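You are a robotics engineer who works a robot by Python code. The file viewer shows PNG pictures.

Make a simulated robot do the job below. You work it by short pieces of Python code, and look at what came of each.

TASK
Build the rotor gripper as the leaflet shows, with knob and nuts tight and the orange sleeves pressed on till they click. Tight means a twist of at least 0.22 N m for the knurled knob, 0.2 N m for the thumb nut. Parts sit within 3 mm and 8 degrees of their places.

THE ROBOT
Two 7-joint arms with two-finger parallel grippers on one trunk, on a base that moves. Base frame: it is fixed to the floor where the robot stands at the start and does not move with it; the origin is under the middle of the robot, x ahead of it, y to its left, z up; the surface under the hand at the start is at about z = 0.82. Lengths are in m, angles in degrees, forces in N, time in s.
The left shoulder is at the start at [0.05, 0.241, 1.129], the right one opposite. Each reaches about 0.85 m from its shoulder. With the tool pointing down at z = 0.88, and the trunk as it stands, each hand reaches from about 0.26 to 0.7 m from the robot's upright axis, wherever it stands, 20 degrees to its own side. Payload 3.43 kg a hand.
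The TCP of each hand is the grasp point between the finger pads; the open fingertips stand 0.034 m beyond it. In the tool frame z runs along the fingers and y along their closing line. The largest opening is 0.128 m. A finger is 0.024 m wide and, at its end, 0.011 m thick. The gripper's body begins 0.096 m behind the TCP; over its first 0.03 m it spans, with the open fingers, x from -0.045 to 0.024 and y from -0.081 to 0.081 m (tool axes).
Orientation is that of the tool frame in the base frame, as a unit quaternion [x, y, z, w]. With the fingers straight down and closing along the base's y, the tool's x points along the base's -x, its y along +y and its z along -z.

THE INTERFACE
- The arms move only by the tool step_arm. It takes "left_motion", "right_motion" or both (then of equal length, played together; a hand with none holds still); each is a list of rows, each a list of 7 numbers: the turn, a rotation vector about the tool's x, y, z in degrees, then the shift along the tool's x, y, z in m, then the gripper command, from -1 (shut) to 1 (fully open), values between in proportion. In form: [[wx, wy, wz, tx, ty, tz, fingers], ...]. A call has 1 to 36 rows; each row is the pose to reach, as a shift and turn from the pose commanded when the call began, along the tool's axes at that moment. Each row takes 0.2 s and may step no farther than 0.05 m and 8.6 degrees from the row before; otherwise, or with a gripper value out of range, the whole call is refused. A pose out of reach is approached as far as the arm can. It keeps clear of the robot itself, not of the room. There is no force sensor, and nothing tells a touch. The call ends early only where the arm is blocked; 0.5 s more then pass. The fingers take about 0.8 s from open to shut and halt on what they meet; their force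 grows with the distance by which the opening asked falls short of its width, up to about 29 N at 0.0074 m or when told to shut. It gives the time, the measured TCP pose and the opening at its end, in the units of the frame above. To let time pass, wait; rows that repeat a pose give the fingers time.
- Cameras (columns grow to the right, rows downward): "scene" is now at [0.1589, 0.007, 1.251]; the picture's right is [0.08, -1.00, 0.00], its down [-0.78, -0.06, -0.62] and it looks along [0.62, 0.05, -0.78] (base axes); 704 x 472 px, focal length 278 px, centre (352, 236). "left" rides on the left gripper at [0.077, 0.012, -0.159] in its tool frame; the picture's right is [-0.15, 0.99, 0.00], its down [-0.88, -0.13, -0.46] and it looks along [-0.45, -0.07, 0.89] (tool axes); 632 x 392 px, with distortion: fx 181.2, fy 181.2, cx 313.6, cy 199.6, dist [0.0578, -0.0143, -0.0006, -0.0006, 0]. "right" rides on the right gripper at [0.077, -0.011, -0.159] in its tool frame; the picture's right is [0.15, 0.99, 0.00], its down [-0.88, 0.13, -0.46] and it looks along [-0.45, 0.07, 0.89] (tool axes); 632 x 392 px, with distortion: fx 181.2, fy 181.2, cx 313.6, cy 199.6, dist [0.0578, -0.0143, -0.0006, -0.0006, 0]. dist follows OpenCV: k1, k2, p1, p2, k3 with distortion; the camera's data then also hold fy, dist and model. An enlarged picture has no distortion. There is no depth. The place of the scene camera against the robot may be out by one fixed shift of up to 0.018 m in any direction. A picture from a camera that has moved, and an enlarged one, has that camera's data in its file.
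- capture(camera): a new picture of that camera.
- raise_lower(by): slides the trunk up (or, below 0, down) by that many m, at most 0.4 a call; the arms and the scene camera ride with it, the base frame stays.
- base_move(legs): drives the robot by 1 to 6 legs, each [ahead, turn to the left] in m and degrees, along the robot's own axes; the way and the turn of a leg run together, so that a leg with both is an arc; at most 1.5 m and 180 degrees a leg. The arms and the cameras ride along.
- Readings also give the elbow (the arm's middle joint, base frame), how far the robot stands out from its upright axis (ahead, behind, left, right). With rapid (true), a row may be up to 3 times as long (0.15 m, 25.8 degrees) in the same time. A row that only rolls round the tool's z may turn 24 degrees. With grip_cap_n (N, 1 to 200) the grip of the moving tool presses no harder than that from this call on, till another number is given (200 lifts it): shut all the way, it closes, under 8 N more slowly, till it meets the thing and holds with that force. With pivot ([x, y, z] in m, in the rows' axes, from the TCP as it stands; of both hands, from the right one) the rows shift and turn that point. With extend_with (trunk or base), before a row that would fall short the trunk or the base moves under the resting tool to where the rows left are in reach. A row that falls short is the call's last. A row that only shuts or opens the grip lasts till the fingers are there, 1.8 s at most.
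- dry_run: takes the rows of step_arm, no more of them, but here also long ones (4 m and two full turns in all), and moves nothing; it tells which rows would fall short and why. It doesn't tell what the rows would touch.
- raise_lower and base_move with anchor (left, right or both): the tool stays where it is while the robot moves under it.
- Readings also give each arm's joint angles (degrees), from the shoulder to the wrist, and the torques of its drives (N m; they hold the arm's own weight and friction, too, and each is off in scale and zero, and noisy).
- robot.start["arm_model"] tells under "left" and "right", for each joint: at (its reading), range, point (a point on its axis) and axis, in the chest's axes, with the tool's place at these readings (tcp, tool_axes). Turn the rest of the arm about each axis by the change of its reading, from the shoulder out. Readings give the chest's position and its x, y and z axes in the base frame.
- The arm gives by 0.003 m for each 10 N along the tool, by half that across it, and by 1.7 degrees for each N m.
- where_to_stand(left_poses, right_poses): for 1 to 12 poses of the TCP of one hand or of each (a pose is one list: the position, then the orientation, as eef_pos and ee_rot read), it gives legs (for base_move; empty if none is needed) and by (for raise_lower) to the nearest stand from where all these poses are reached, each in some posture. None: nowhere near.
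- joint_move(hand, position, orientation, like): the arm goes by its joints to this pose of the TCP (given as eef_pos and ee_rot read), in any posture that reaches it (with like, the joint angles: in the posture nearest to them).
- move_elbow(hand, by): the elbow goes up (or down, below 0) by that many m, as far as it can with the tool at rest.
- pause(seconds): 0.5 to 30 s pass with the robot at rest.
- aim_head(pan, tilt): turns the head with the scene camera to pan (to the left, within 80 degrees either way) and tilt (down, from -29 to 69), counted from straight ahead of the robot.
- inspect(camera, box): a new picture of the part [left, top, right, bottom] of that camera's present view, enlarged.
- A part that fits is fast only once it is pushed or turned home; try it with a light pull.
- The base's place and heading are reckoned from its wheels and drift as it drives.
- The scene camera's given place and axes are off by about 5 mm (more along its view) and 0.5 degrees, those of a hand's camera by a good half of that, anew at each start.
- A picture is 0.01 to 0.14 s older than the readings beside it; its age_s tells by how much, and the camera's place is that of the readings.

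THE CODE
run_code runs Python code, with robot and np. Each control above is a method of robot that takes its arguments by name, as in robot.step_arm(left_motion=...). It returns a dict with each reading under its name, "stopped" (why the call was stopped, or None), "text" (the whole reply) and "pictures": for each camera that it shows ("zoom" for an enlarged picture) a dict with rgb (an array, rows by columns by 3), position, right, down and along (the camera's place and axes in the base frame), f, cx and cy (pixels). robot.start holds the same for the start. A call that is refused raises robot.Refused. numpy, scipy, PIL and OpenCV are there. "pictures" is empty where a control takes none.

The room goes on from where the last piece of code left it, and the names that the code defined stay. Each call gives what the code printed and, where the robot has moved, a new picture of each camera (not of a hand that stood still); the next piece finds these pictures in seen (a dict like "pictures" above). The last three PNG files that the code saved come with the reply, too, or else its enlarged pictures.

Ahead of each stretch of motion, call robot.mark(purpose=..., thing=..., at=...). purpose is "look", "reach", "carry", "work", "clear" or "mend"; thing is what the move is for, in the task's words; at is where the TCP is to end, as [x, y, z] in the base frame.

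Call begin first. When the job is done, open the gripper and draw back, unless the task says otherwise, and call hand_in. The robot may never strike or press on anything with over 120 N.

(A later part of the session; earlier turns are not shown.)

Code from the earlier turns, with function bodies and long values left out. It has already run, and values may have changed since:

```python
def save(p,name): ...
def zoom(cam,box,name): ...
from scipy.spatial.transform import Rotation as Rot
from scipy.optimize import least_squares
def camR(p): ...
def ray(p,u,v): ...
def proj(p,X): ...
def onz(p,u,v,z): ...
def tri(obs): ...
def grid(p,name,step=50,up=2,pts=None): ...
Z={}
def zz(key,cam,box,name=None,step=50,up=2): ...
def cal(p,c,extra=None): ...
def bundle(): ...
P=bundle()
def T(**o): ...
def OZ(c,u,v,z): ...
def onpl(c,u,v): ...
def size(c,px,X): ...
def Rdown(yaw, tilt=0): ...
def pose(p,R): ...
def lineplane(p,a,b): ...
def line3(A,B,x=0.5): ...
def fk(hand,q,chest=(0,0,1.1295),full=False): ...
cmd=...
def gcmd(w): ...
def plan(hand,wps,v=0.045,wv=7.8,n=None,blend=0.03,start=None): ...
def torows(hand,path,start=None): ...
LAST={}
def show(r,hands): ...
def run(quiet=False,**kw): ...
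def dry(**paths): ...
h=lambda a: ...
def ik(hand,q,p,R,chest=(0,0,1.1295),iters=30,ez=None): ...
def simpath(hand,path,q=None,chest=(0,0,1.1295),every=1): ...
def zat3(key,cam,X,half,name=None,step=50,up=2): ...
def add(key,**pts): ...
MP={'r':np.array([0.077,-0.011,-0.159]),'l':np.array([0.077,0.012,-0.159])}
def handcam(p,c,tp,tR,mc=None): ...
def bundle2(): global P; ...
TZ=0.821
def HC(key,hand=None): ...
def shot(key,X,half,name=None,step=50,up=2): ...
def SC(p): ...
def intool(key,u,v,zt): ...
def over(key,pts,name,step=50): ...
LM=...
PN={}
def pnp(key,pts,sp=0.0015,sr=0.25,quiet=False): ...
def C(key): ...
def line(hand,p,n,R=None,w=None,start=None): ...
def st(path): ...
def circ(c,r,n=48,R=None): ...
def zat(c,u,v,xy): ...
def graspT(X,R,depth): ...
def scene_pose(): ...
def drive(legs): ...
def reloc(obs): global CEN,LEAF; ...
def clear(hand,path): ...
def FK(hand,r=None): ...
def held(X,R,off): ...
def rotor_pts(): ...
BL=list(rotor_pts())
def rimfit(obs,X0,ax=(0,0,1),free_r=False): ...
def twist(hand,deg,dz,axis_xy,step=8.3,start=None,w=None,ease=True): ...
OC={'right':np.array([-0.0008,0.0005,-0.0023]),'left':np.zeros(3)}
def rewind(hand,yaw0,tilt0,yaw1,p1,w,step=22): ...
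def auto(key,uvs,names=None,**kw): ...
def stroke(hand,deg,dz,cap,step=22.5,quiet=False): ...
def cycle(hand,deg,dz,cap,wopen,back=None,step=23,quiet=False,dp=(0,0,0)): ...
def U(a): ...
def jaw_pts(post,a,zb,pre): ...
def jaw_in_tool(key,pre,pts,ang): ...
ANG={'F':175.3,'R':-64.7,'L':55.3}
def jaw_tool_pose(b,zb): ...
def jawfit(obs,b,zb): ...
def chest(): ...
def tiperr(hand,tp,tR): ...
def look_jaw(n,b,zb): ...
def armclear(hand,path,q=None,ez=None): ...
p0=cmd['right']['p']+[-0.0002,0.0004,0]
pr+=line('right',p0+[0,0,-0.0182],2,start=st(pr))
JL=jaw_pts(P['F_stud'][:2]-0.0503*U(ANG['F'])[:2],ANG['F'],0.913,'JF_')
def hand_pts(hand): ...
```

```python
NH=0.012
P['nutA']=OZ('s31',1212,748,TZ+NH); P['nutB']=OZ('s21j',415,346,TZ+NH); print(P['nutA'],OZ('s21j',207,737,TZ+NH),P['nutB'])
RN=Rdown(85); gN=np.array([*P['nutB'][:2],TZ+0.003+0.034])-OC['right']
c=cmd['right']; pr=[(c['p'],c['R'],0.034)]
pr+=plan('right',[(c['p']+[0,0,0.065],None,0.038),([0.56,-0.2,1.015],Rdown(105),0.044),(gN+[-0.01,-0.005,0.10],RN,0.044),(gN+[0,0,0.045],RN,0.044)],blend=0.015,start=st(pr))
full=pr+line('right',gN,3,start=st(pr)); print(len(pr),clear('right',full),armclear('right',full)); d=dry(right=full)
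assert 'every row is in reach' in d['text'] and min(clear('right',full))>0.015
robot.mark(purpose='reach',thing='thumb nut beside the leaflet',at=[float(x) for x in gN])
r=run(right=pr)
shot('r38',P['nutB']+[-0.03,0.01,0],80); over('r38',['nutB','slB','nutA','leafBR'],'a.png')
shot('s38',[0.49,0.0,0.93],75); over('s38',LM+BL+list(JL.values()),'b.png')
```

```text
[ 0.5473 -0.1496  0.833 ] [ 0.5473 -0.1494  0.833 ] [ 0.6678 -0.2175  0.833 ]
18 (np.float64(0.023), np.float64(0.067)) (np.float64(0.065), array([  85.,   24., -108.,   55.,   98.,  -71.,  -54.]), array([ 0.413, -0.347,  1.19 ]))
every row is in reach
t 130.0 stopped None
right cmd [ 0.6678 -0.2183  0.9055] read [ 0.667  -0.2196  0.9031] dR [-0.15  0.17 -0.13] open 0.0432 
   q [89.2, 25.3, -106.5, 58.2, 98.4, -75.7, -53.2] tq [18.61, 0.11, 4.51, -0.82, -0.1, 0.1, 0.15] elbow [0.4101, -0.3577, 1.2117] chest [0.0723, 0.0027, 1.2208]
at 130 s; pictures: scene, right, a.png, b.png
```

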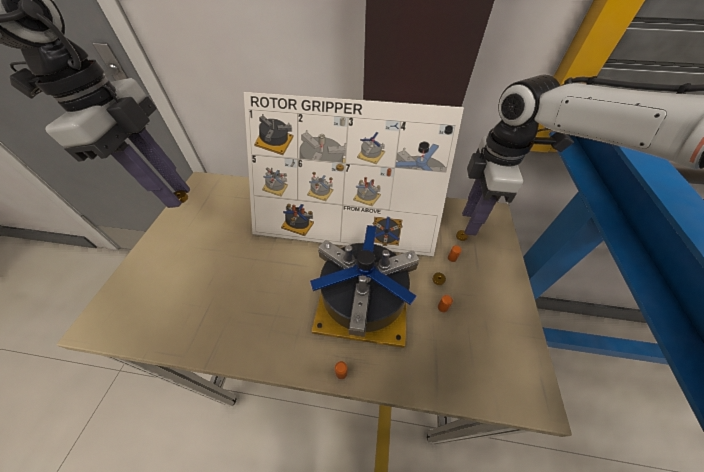

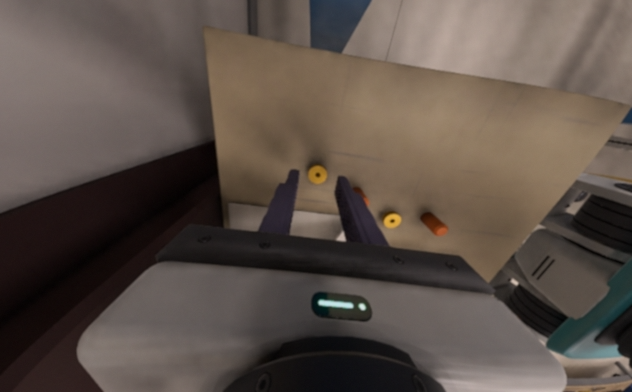

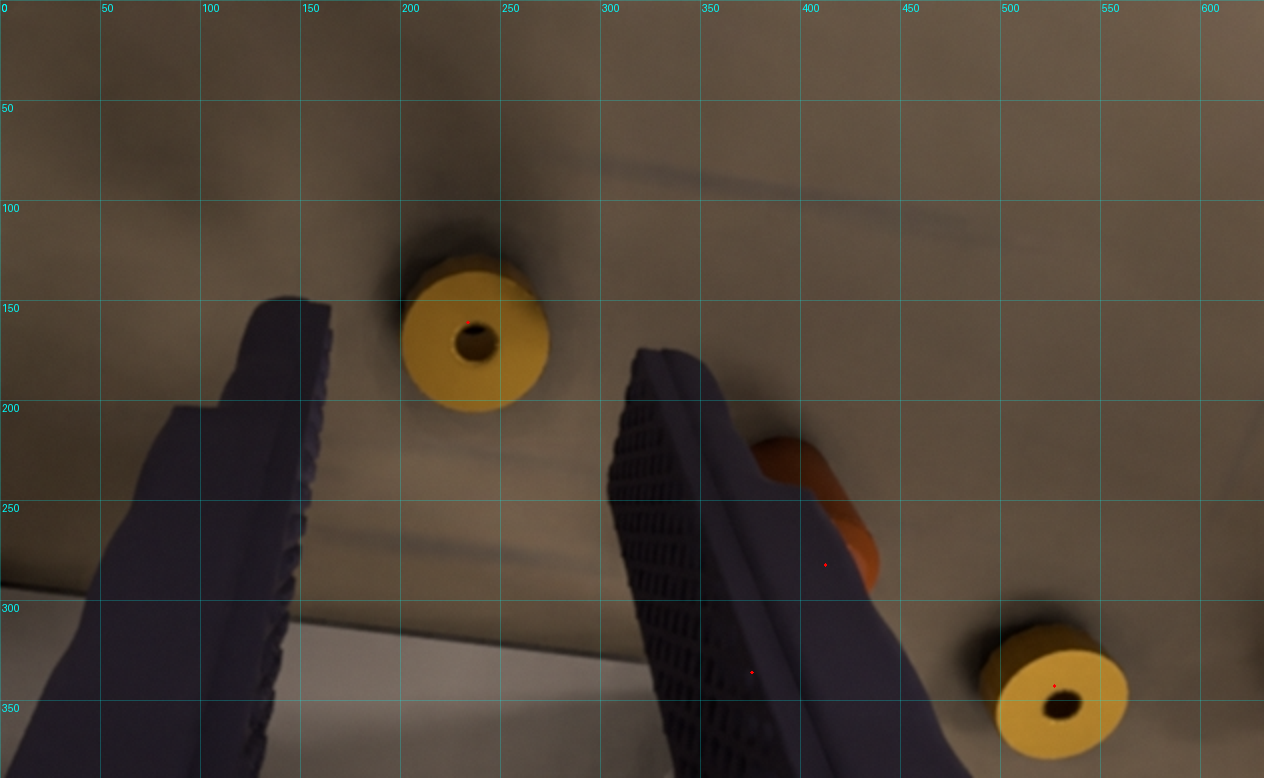

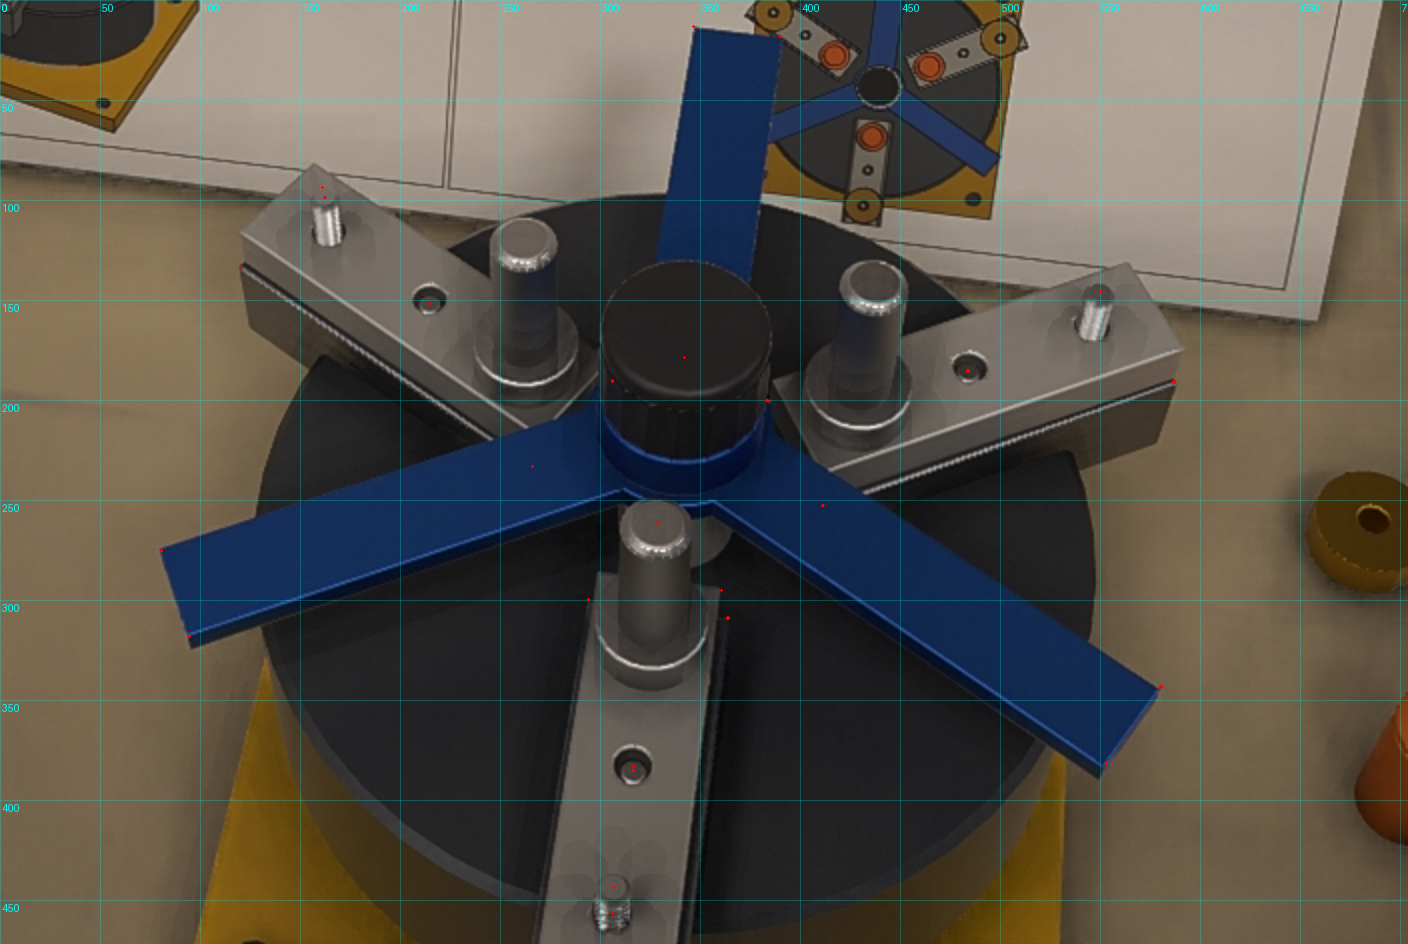

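```python
def pnp2(key,pts,hand,sz=0.0007,sxy=0.003,sr=0.2):
    items=list(pts.items()) if isinstance(pts,dict) else pts
    X=np.array([P[k] if isinstance(k,str) else k for k,_ in items]); uv=np.array([u for _,u in items])/2; p=Z[key]
    def pose_(x): return p['cp']+x[:3],Rot.from_rotvec(x[3:])*p['cR']
    def res(x): return np.r_[(np.atleast_2d(proj(handcam(p,key[0],*pose_(x)),X))-uv).ravel()/1.0,(x[:3]-OC[hand])/[sxy,sxy,sz],x[3:]/np.radians(sr)]
    s=least_squares(res,np.zeros(6),x_scale=0.001); PN[key]=pose_(s.x)
    print(key,'tool off cmd mm',(s.x[:3]*1000).round(2),'deg',np.degrees(s.x[3:]).round(2),'res',(s.fun[:-6]*2).round(0).tolist()); return PN[key]
tp,tR=pnp2('r38',dict(nutB=(475,342),nutA=(1062,705)),'right'); tipe=tiperr('right',tp,tR)
off=np.array([tipe[0]*0.75,tipe[1]*0.75,-0.0027])
gN=np.array([*P['nutB'][:2],TZ+0.0028+0.034])-off
pr=plan('right',[(gN,RN,0.040)],v=0.015); pr+=[(gN,RN,0.0)]
r=run(right=pr)
shot('r39',P['nutB'],53); over('r39',['nutB'],'a.png')
shot('s39',P['nutB'],58); over('s39',['nutB','slB'],'b.png')
```

```text
r38 tool off cmd mm [ 1.28 -2.52 -2.52] deg [-0.02 -0.01  0.06] res [-0.0, 0.0, 0.0, -0.0]
tip err [ 1.2822 -2.5295 -2.5246]
t 132.1 stopped None
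right cmd [ 0.6668 -0.2156  0.8605] read [ 0.6674 -0.2167  0.8568] dR [-0.32  0.18 -0.13] open 0.025 
   q [84.6, 22.9, -107.8, 54.2, 97.8, -71.3, -54.4] tq [18.42, 0.09, 4.48, -0.83, -0.02, 0.1, 0.15] elbow [0.4126, -0.3479, 1.1886] chest [0.0734, 0.0011, 1.2214]
at 132 s; pictures: scene, right, a.png, b.png
```

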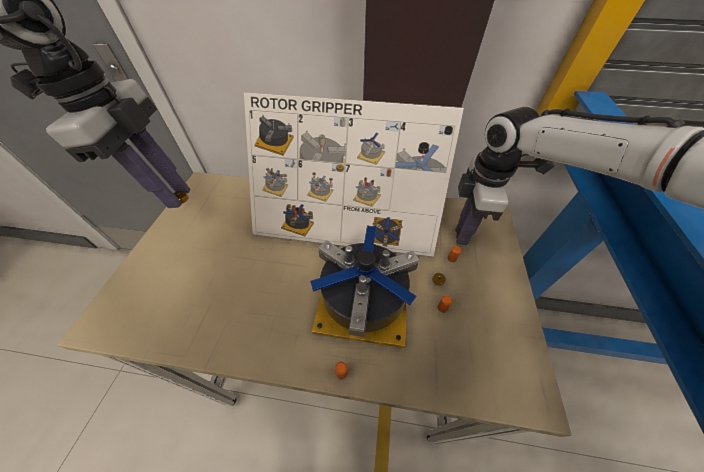

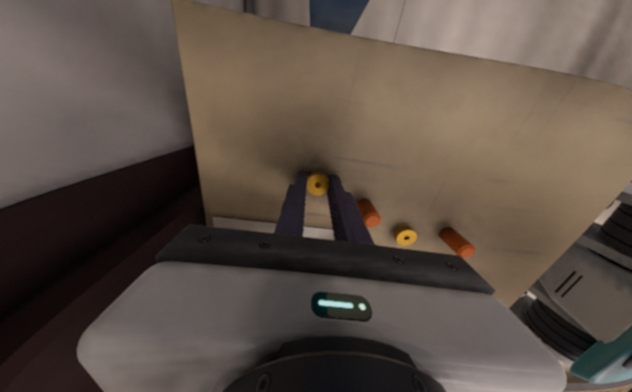

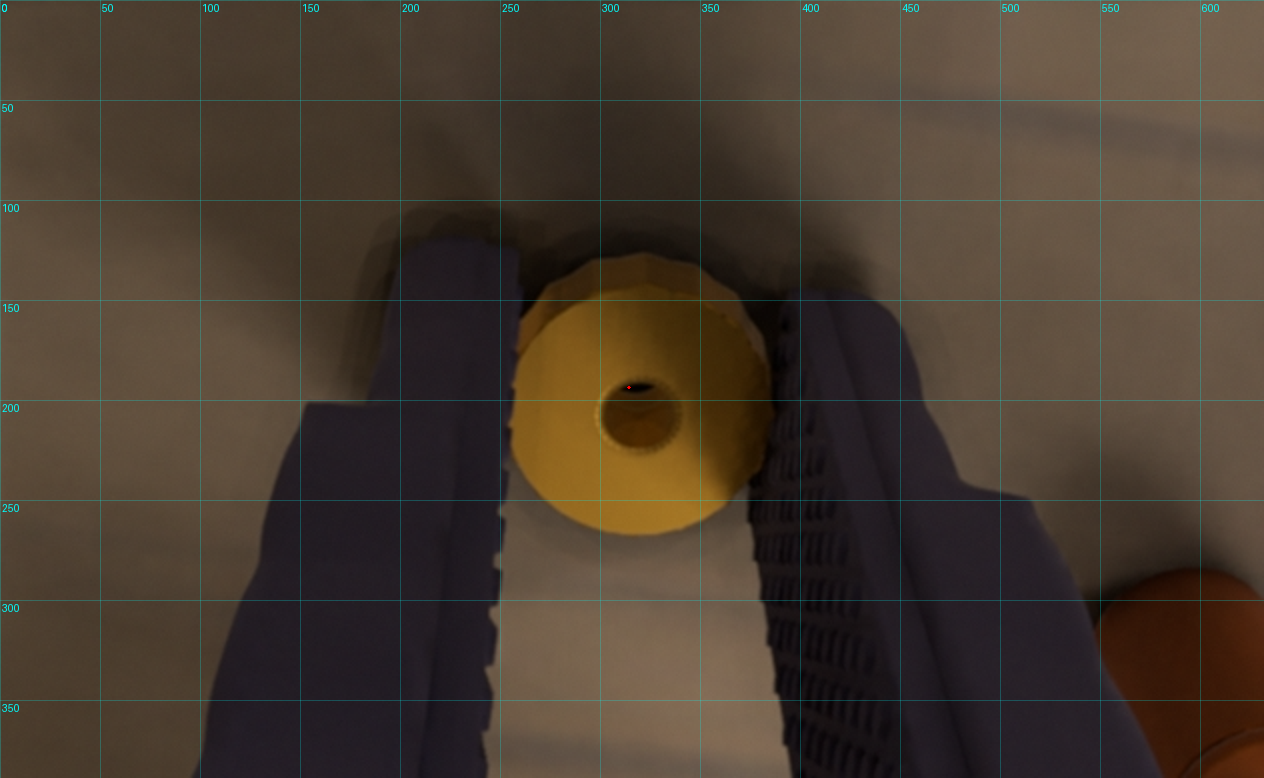

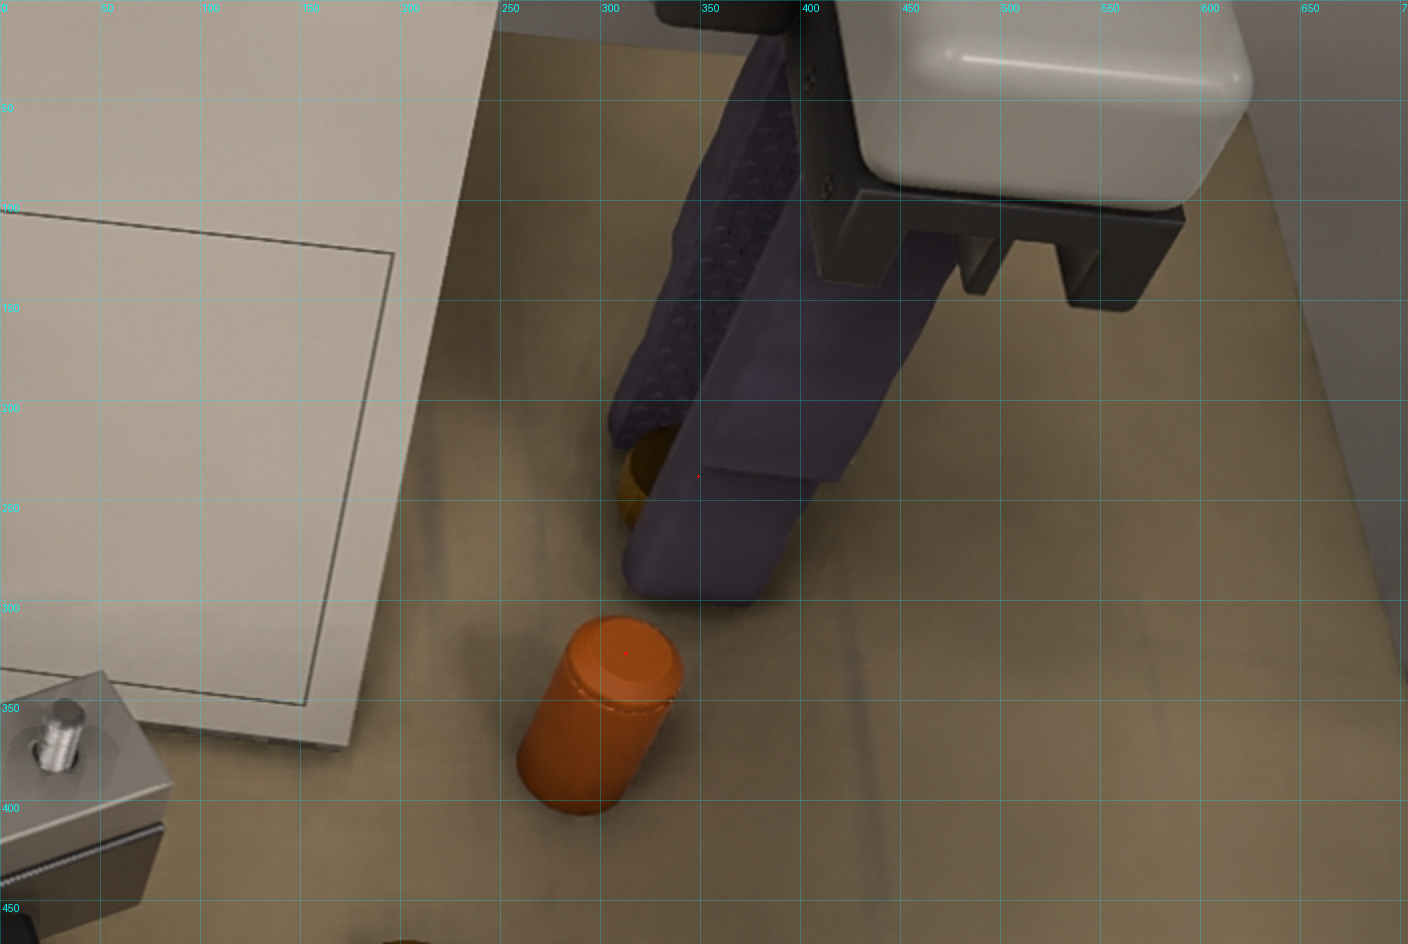

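```python
nt=intool('r39',640,413,0.0262); print(nt)
NB=np.array([nt[0],nt[1],0.0368])
OC['right']=np.array([0.0,0.0006,-0.0025])
R1=Rdown(165); hov=held([*P['R_stud'][:2],0.9395],R1,NB)-OC['right']
robot.mark(purpose='carry',thing='thumb nut onto the right rear stud',at=[float(hov[0]),float(hov[1]),float(hov[2]-0.01)])
c=cmd['right']
pr=plan('right',[(c['p']+[-0.012,-0.004,0.085],Rdown(87),None),([0.59,-0.17,0.995],Rdown(122),None),(hov+[0,0,0.02],R1,None),(hov,R1,None)],blend=0.015,v=0.04,wv=8.2)
print(len(pr),clear('right',pr),armclear('right',pr)); d=dry(right=pr); assert 'every row is in reach' in d['text'] and min(clear('right',pr))>0.015
r=run(right=pr)
JN=[f'J{b}_{k}' for b in 'LRF' for k in ('post','op','om','ip','im')]
LM2=['F_pin','R_pin','L_pin','F_stud','R_stud','L_stud']+JN+BL
def look_nut(n,hand,b,wide=True,zc=0.945):
    k=hand[0]
    if wide: shot(f'{k}{n}',P[b+'_stud']-0.05*U(ANG[b])+[0,0,-0.01],125); over(f'{k}{n}',LM2,'a.png')
    shot(f's{n}',[*P[b+'_stud'][:2],zc],58); over(f's{n}',LM2,'b.png')
    shot(f'{k}{n}b',[*P[b+'_stud'][:2],zc],53); over(f'{k}{n}b',LM2,'c.png')
look_nut(40,'right','R')
```

```text
[-0.0001  0.0002  0.0262]
14 (np.float64(0.021), np.float64(0.069)) (np.float64(0.073), array([  98.,   23., -102.,   95.,   97.,  -81.,  -95.]), array([ 0.413, -0.345,  1.26 ]))
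every row is in reach
t 135.4 stopped None
right cmd [ 0.5325 -0.0728  0.9788] read [ 0.5327 -0.0729  0.9745] dR [-0.01 -0.11  0.06] open 0.025 
   q [97.9, 23.2, -102.3, 94.7, 96.7, -80.3, -94.7] tq [14.87, -0.29, 6.64, -0.76, 0.05, 0.14, 0.04] elbow [0.4123, -0.3431, 1.2569] chest [0.0738, 0.0019, 1.2219]
at 135 s; pictures: scene, right, a.png, b.png, c.png
```

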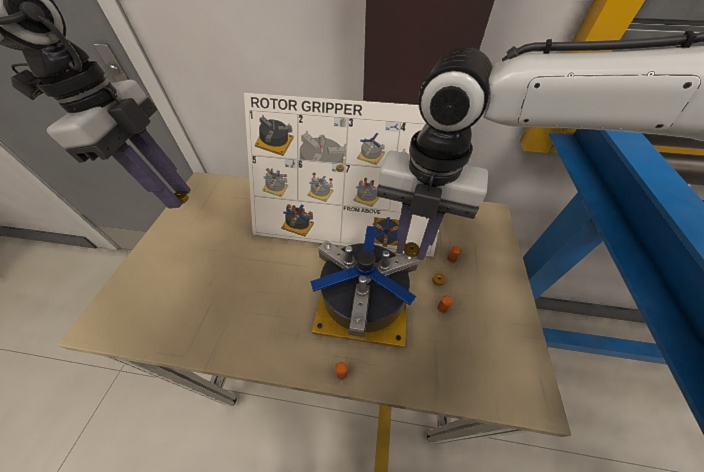

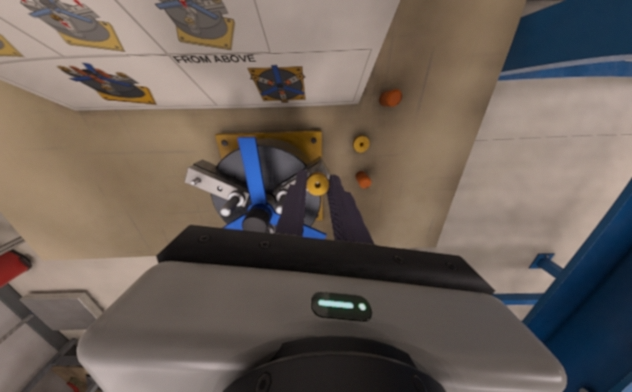

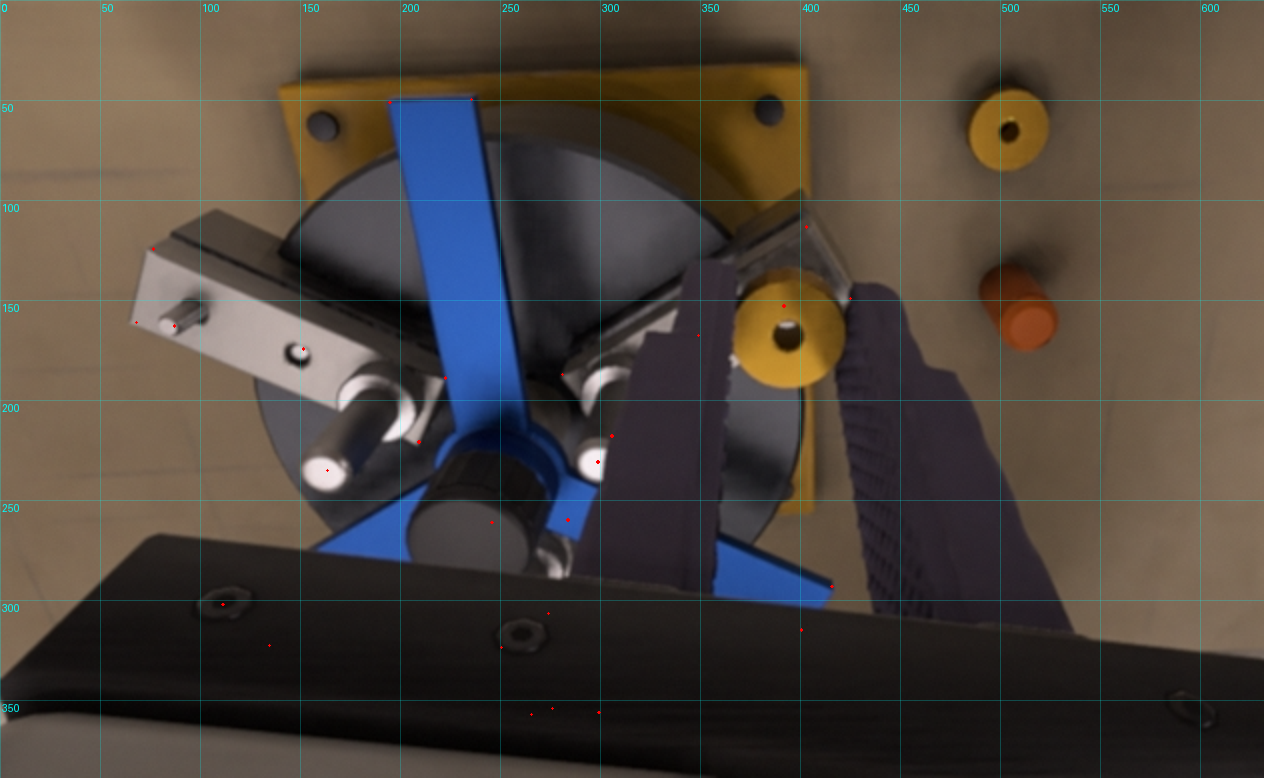

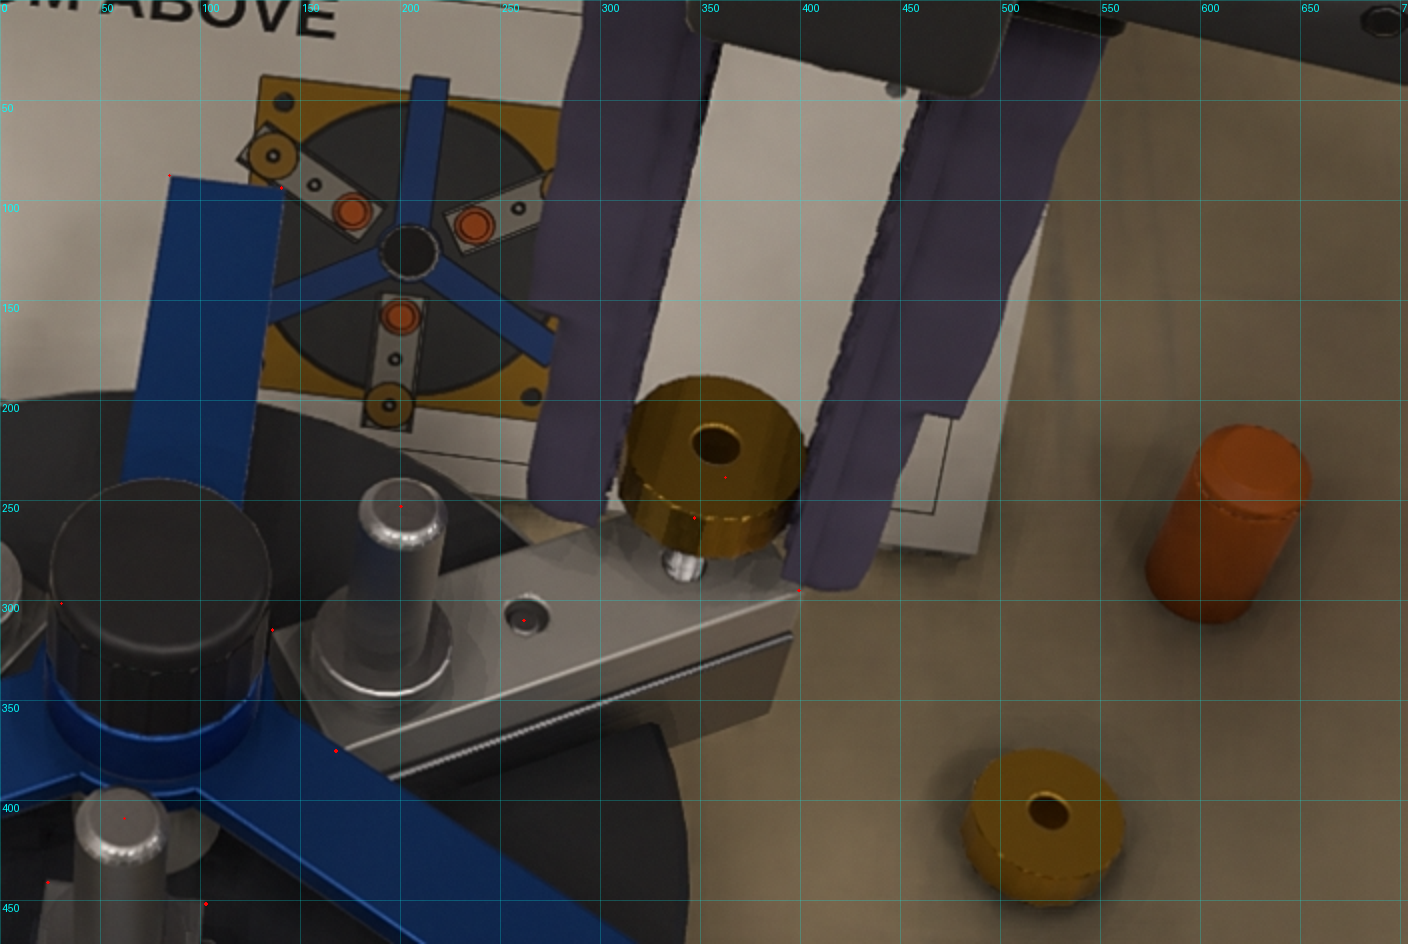

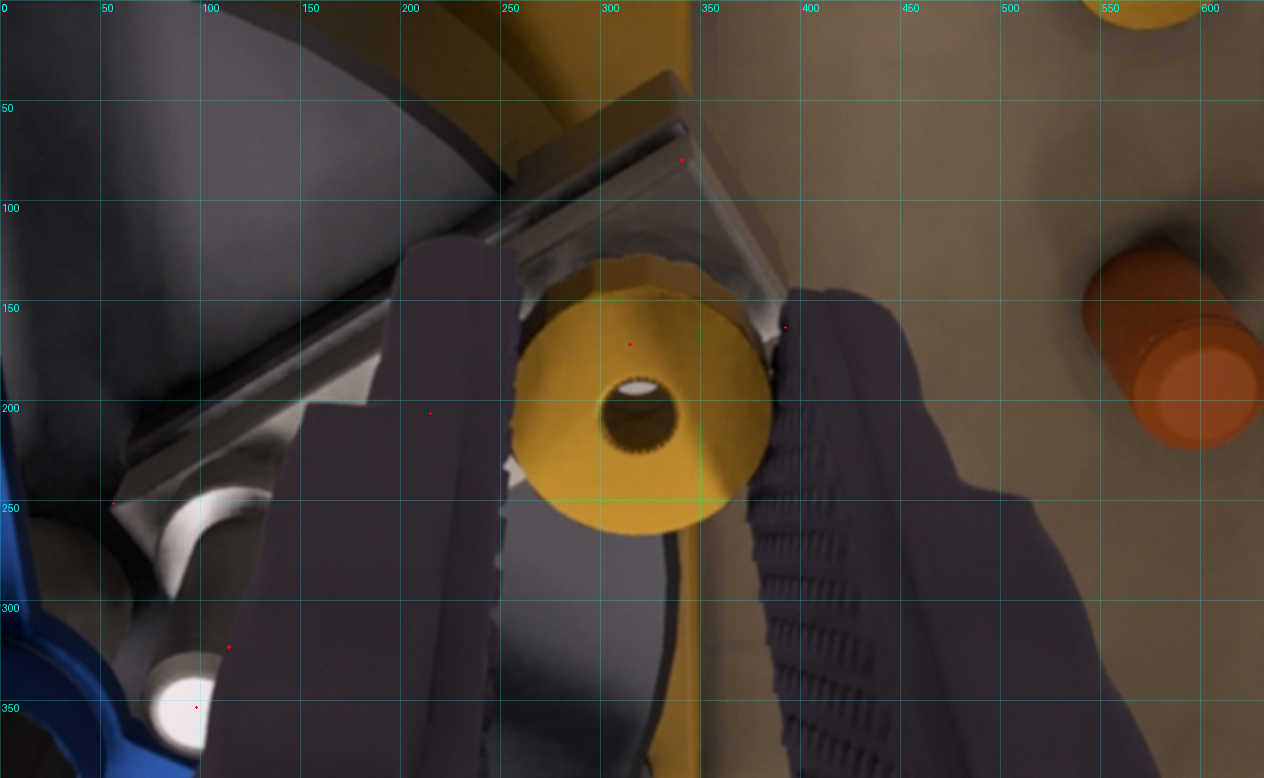

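```python
pnp('r40',{'L_stud':(167,326),'JL_post':(324,473),'JL_om':(149,249),'JL_op':(131,323),'bl_cp':(388,101),'bl_cm':(475,97),'bl_bp':(833,585),'nutA':(1009,131)})
PN['r40b']=PN['r40']
print(T(r40b=(639,414),s40=(716,443)))
```

```text
r40 tool off cmd mm [-0.42  0.53 -1.98] deg [-0.14 -0.15  0.21] res [3.0, 0.0, 0.0, -0.0, -0.0, -1.0, -0.0, -0.0, 1.0, -0.0, -4.0, 1.0, 0.0, 6.0, -1.0, -2.0]
(array([ 0.5325, -0.0725,  0.9522]), [0.04, 0.04])
at 135 s; pictures: none, as the robot has not moved
```

View /tmp

```text
4.0K	/tmp
```

```python
print(LAST['r']['text'][:1500])
c=cmd['right']
r=run(right=line('right',c['p']+[-0.0002,0.0001,-0.0085],4))
look_nut(41,'right','R')
print(r['text'])
```

```text
t: 135.4
left_eef_pos: [0.5876, 0.3502, 1.0193]
left_ee_rot: [0.704, 0.705, -0.06, 0.061]
left_opening: 0.0247
left_joint angles: [113.2, 54.8, -119.8, 81.4, -66.0, 78.2, 110.6]
left_joint torques: [13.86, -2.6, 5.03, -1.6, 0.06, -0.05, -0.07]
left_elbow: [0.3043, 0.4864, 1.2892]
right_eef_pos: [0.5327, -0.0729, 0.9745]
right_ee_rot: [0.991, -0.131, -0.001, 0.0]
right_opening: 0.025
right_joint angles: [97.9, 23.2, -102.3, 94.7, 96.7, -80.3, -94.7]
right_joint torques: [14.87, -0.29, 6.64, -0.76, 0.05, 0.14, 0.04]
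right_elbow: [0.4123, -0.3431, 1.2569]
right joints allow a turn about the tool's z of: [270.0, -70.0]
trunk travel left (down, up): [-0.392, 0.009]
robot x, y, heading: [0.0717, -0.0009, -0.2]
stands out: [0.58, 0.28, 0.552, 0.408]
chest position: [0.0738, 0.0019, 1.2219]
chest axes: [[1.0, -0.001, -0.0001], [0.001, 1.0, 0.0], [0.0001, 0.0, 1.0]]
head pan, tilt: [4.5, 51.3]
t 136.5 stopped None
right cmd [ 0.5323 -0.0727  0.9703] read [ 0.5324 -0.0721  0.9662] dR [-0.11  0.01  0.17] open 0.025 
   q [97.0, 22.9, -102.7, 94.4, 95.8, -79.8, -94.6] tq [15.4, -0.76, 6.2, -0.93, -0.05, 0.06, 0.13] elbow [0.4108, -0.3426, 1.2548] chest [0.0738, 0.0018, 1.2218]
t: 136.5
left_eef_pos: [0.5876, 0.3502, 1.0193]
left_ee_rot: [0.704, 0.705, -0.06, 0.061]
left_opening: 0.0247
left_joint angles: [113.2, 54.8, -119.8, 81.4, -66.0, 78.2, 110.6]
left_joint torques: [14.35, -3.04, 5.03, -1.61, 0.02, -0.06, -0.06]
left_elbow: [0.3043, 0.4864, 1.2892]
right_eef_pos: [0.5324, -0.0721, 0.9662]
right_ee_rot: [0.991, -0.132, 0.0, 0.001]
right_opening: 0.025
right_joint angles: [97.0, 22.9, -102.7, 94.4, 95.8, -79.8, -94.6]
right_joint torques: [15.4, -0.76, 6.2, -0.93, -0.05, 0.06, 0.13]
right_elbow: [0.4108, -0.3426, 1.2548]
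right joints allow a turn about the tool's z of: [270.0, -70.0]
trunk travel left (down, up): [-0.392, 0.009]
robot x, y, heading: [0.0717, -0.0009, -0.2]
stands out: [0.58, 0.28, 0.552, 0.407]
chest position: [0.0738, 0.0018, 1.2218]
chest axes: [[1.0, -0.0009, -0.0001], [0.0009, 1.0, 0.0], [0.0001, 0.0, 1.0]]
head pan, tilt: [4.5, 51.3]
at 137 s; pictures: scene, right, a.png, b.png, c.png
```

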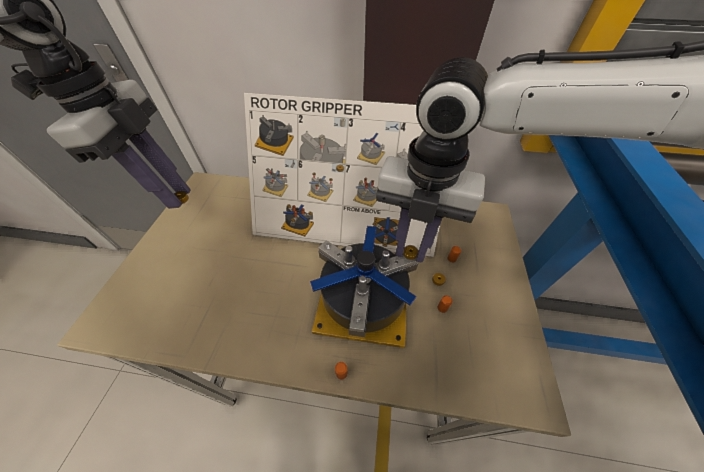

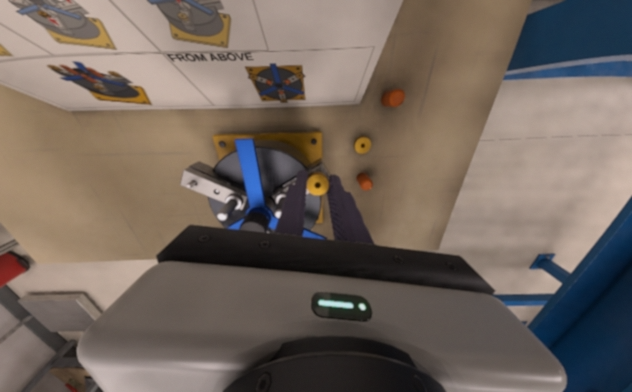

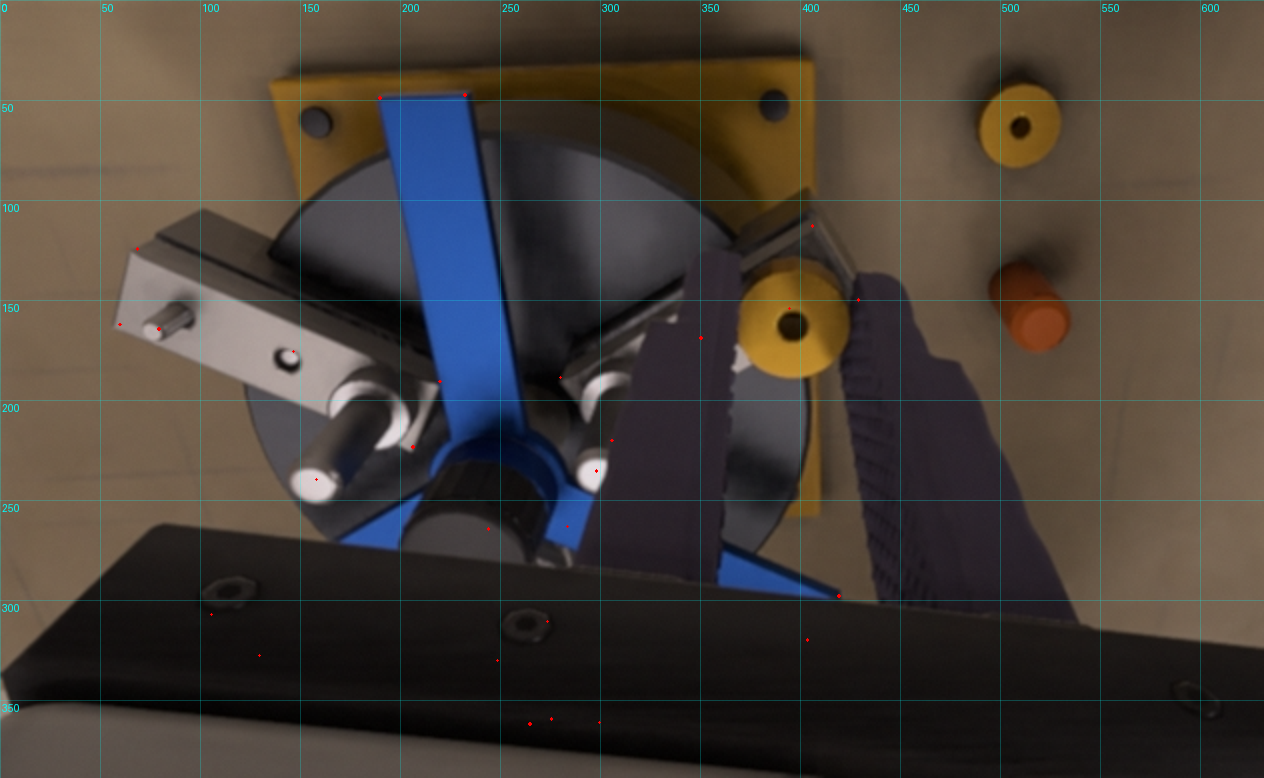

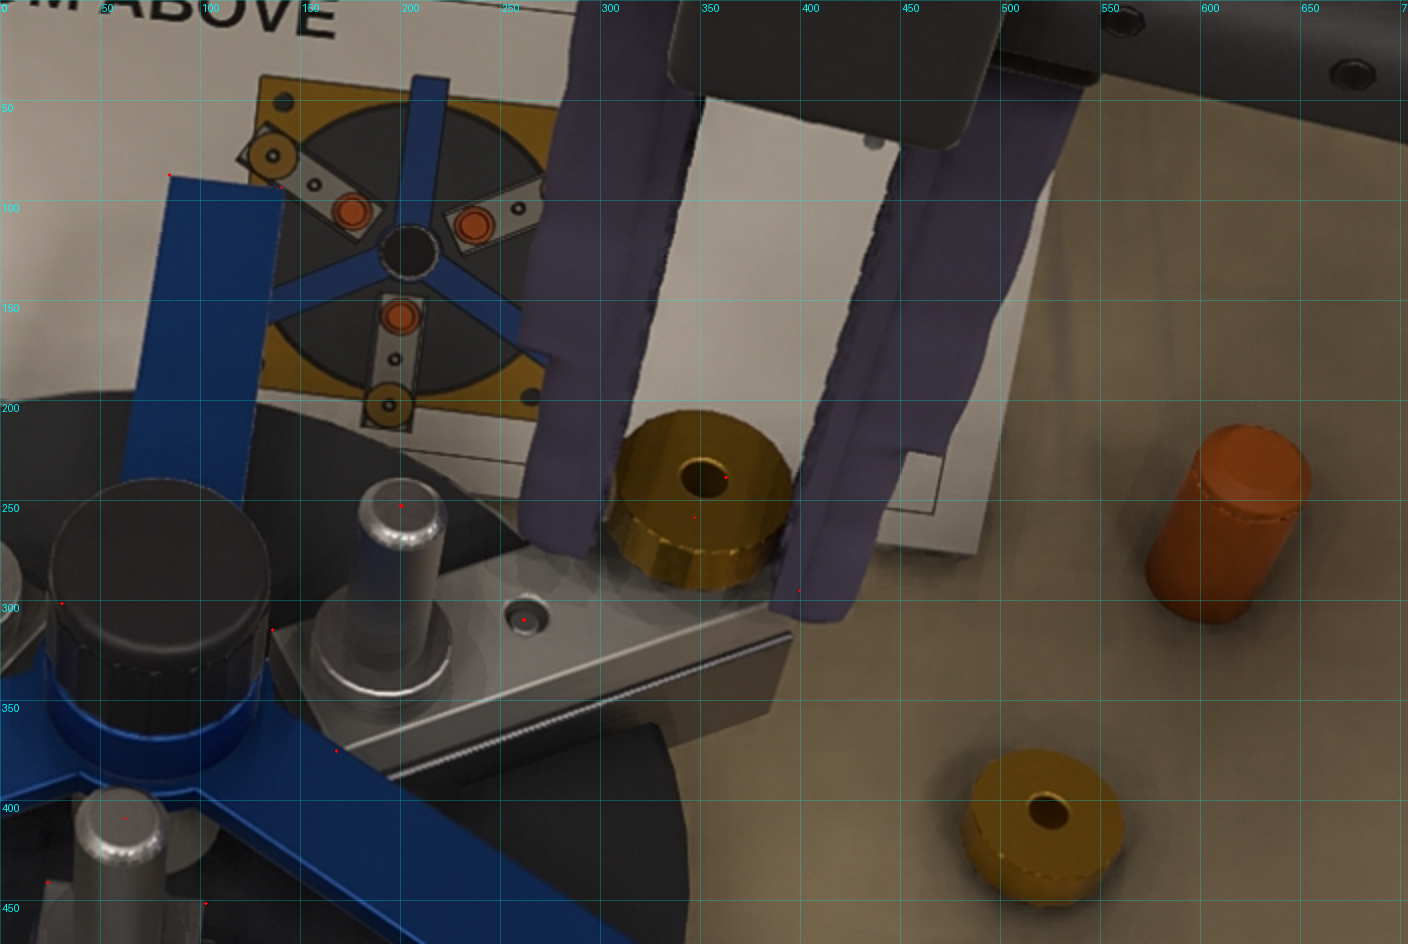

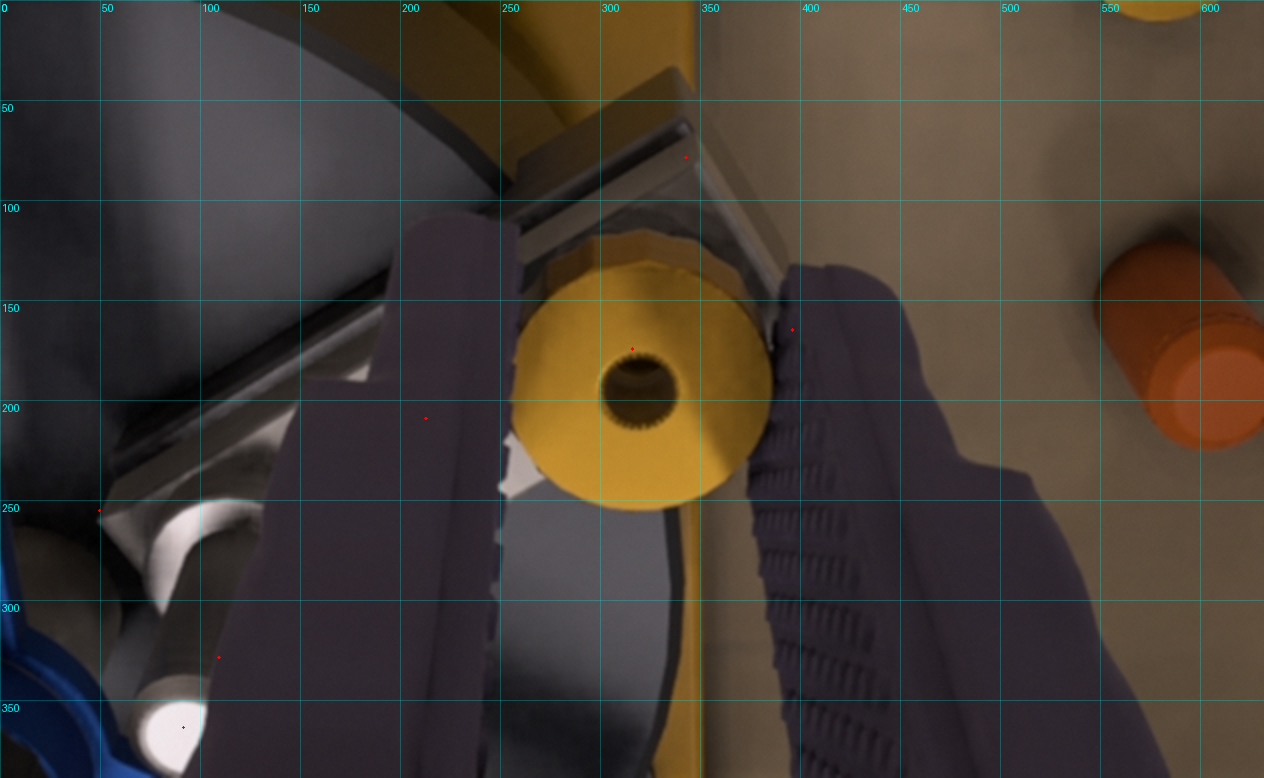

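```python
pnp2('r41',{'L_stud':(153,332),'JL_post':(313,485),'JL_om':(131,250),'JL_op':(115,326),'bl_cp':(379,97),'bl_cm':(468,92),'bl_bp':(840,594),'nutA':(1020,127)},'right')
PN['r41b']=PN['r41']
print(T(r41b=(639,391),s41=(704,478)))
print(intool('r41b',639,391,0.026), intool('r40b',639,414,0.026))
```

```text
r41 tool off cmd mm [-0.29  0.78 -2.  ] deg [-0.23 -0.06  0.16] res [1.0, -2.0, 1.0, -2.0, 1.0, -0.0, -0.0, -0.0, 0.0, 0.0, -3.0, 2.0, 1.0, 6.0, -0.0, -5.0]
(array([ 0.5324, -0.0722,  0.9438]), [0.01, 0.01])
[-0.0003  0.0001  0.026 ] [-0.0002  0.0001  0.026 ]
at 137 s; pictures: none, as the robot has not moved
```

```python
robot.mark(purpose='work',thing='thumb nut',at=[0.5323,-0.0727,0.960])
c=cmd['right']
r=run(right=line('right',c['p']+[0,0,-0.0045],3))
shot('s42',[*P['R_stud'][:2],0.945],58); over('s42',LM2,'b.png')
shot('r42b',[*P['R_stud'][:2],0.945],53); over('r42b',LM2,'c.png')
```

```text
t 137.3 stopped None
right cmd [ 0.5323 -0.0727  0.9658] read [ 0.5326 -0.0733  0.9629] dR [-0.11  0.01  0.17] open 0.025 
   q [96.7, 22.9, -102.8, 94.4, 95.5, -79.5, -94.6] tq [14.41, -0.72, 5.96, -1.09, -0.01, 0.17, 0.08] elbow [0.4129, -0.342, 1.252] chest [0.0736, 0.0018, 1.2219]
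at 137 s; pictures: scene, b.png, c.png
```

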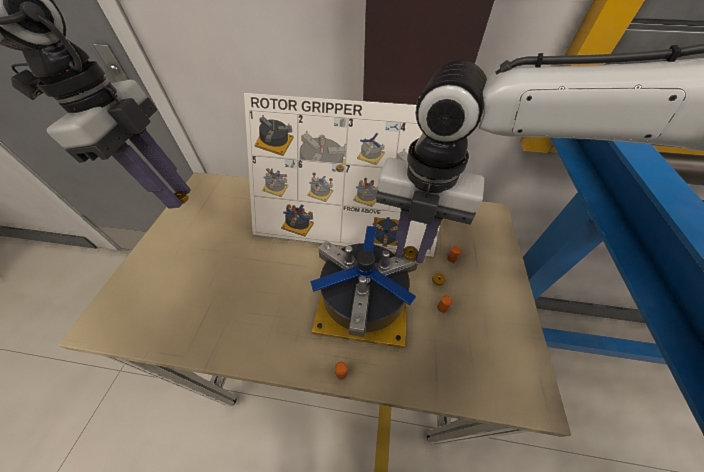

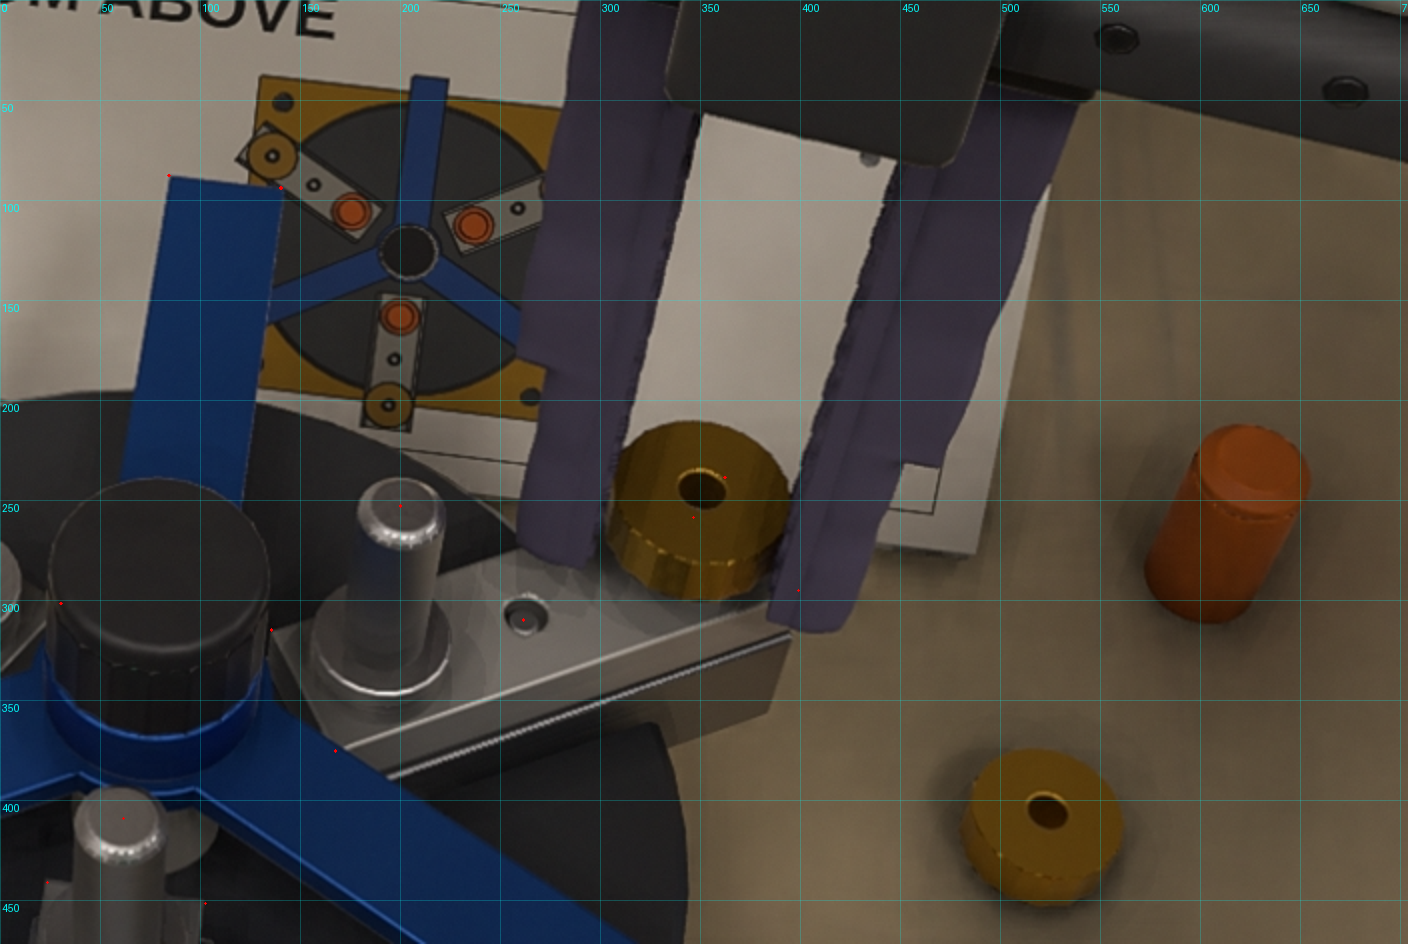

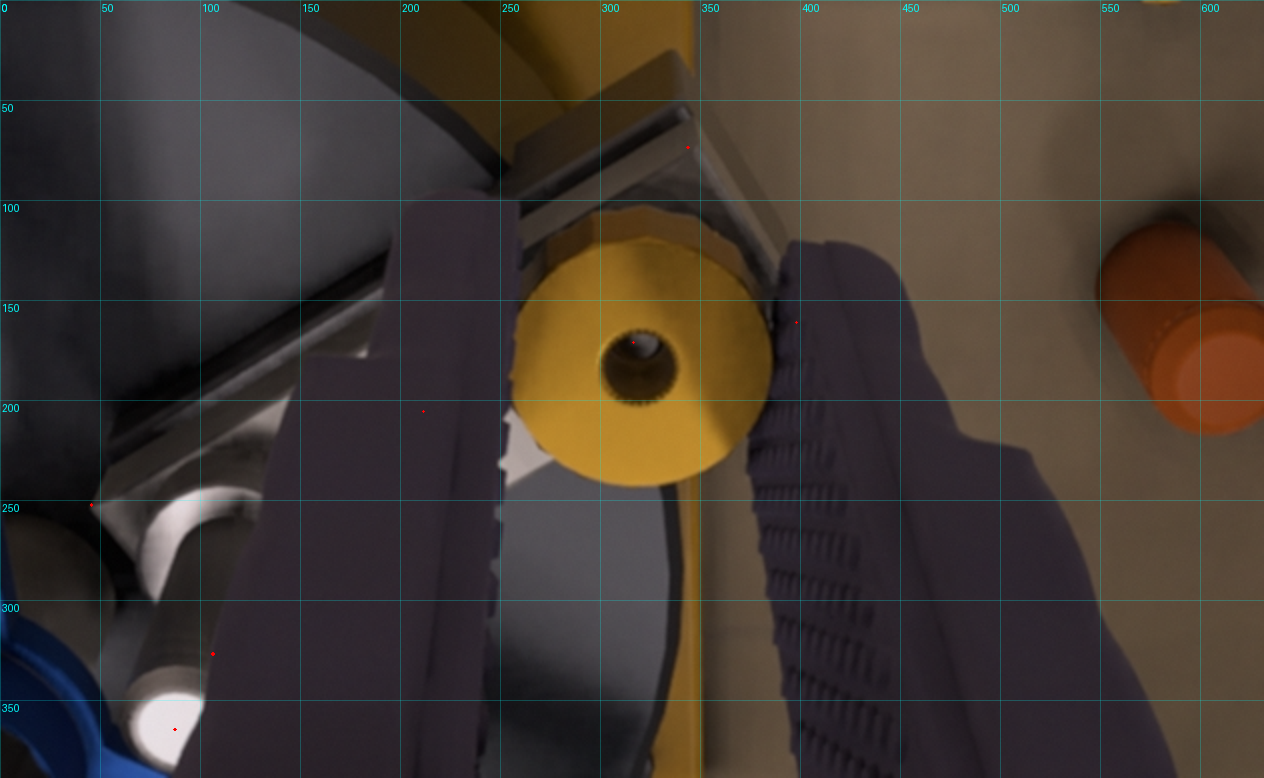

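```python
c=cmd['right']
r=run(right=line('right',c['p']+[0,0,-0.002],2))
shot('s43',[*P['R_stud'][:2],0.945],58); over('s43',LM2,'b.png')
print(OZ('s42',702,489,0.941), OZ('s42',702,489,0.940))
```

```text
t 137.9 stopped None
right cmd [ 0.5323 -0.0727  0.9638] read [ 0.5326 -0.0733  0.9629] dR [-0.1   0.13  0.29] open 0.025 
   q [96.7, 22.9, -102.8, 94.3, 95.4, -79.5, -94.6] tq [12.4, -1.27, 4.5, -1.05, -0.21, 0.34, 0.1] elbow [0.4129, -0.342, 1.252] chest [0.0733, 0.0018, 1.2219]
[ 0.5325 -0.0725  0.941 ] [ 0.5332 -0.0727  0.94  ]
at 138 s; pictures: scene, b.png
```

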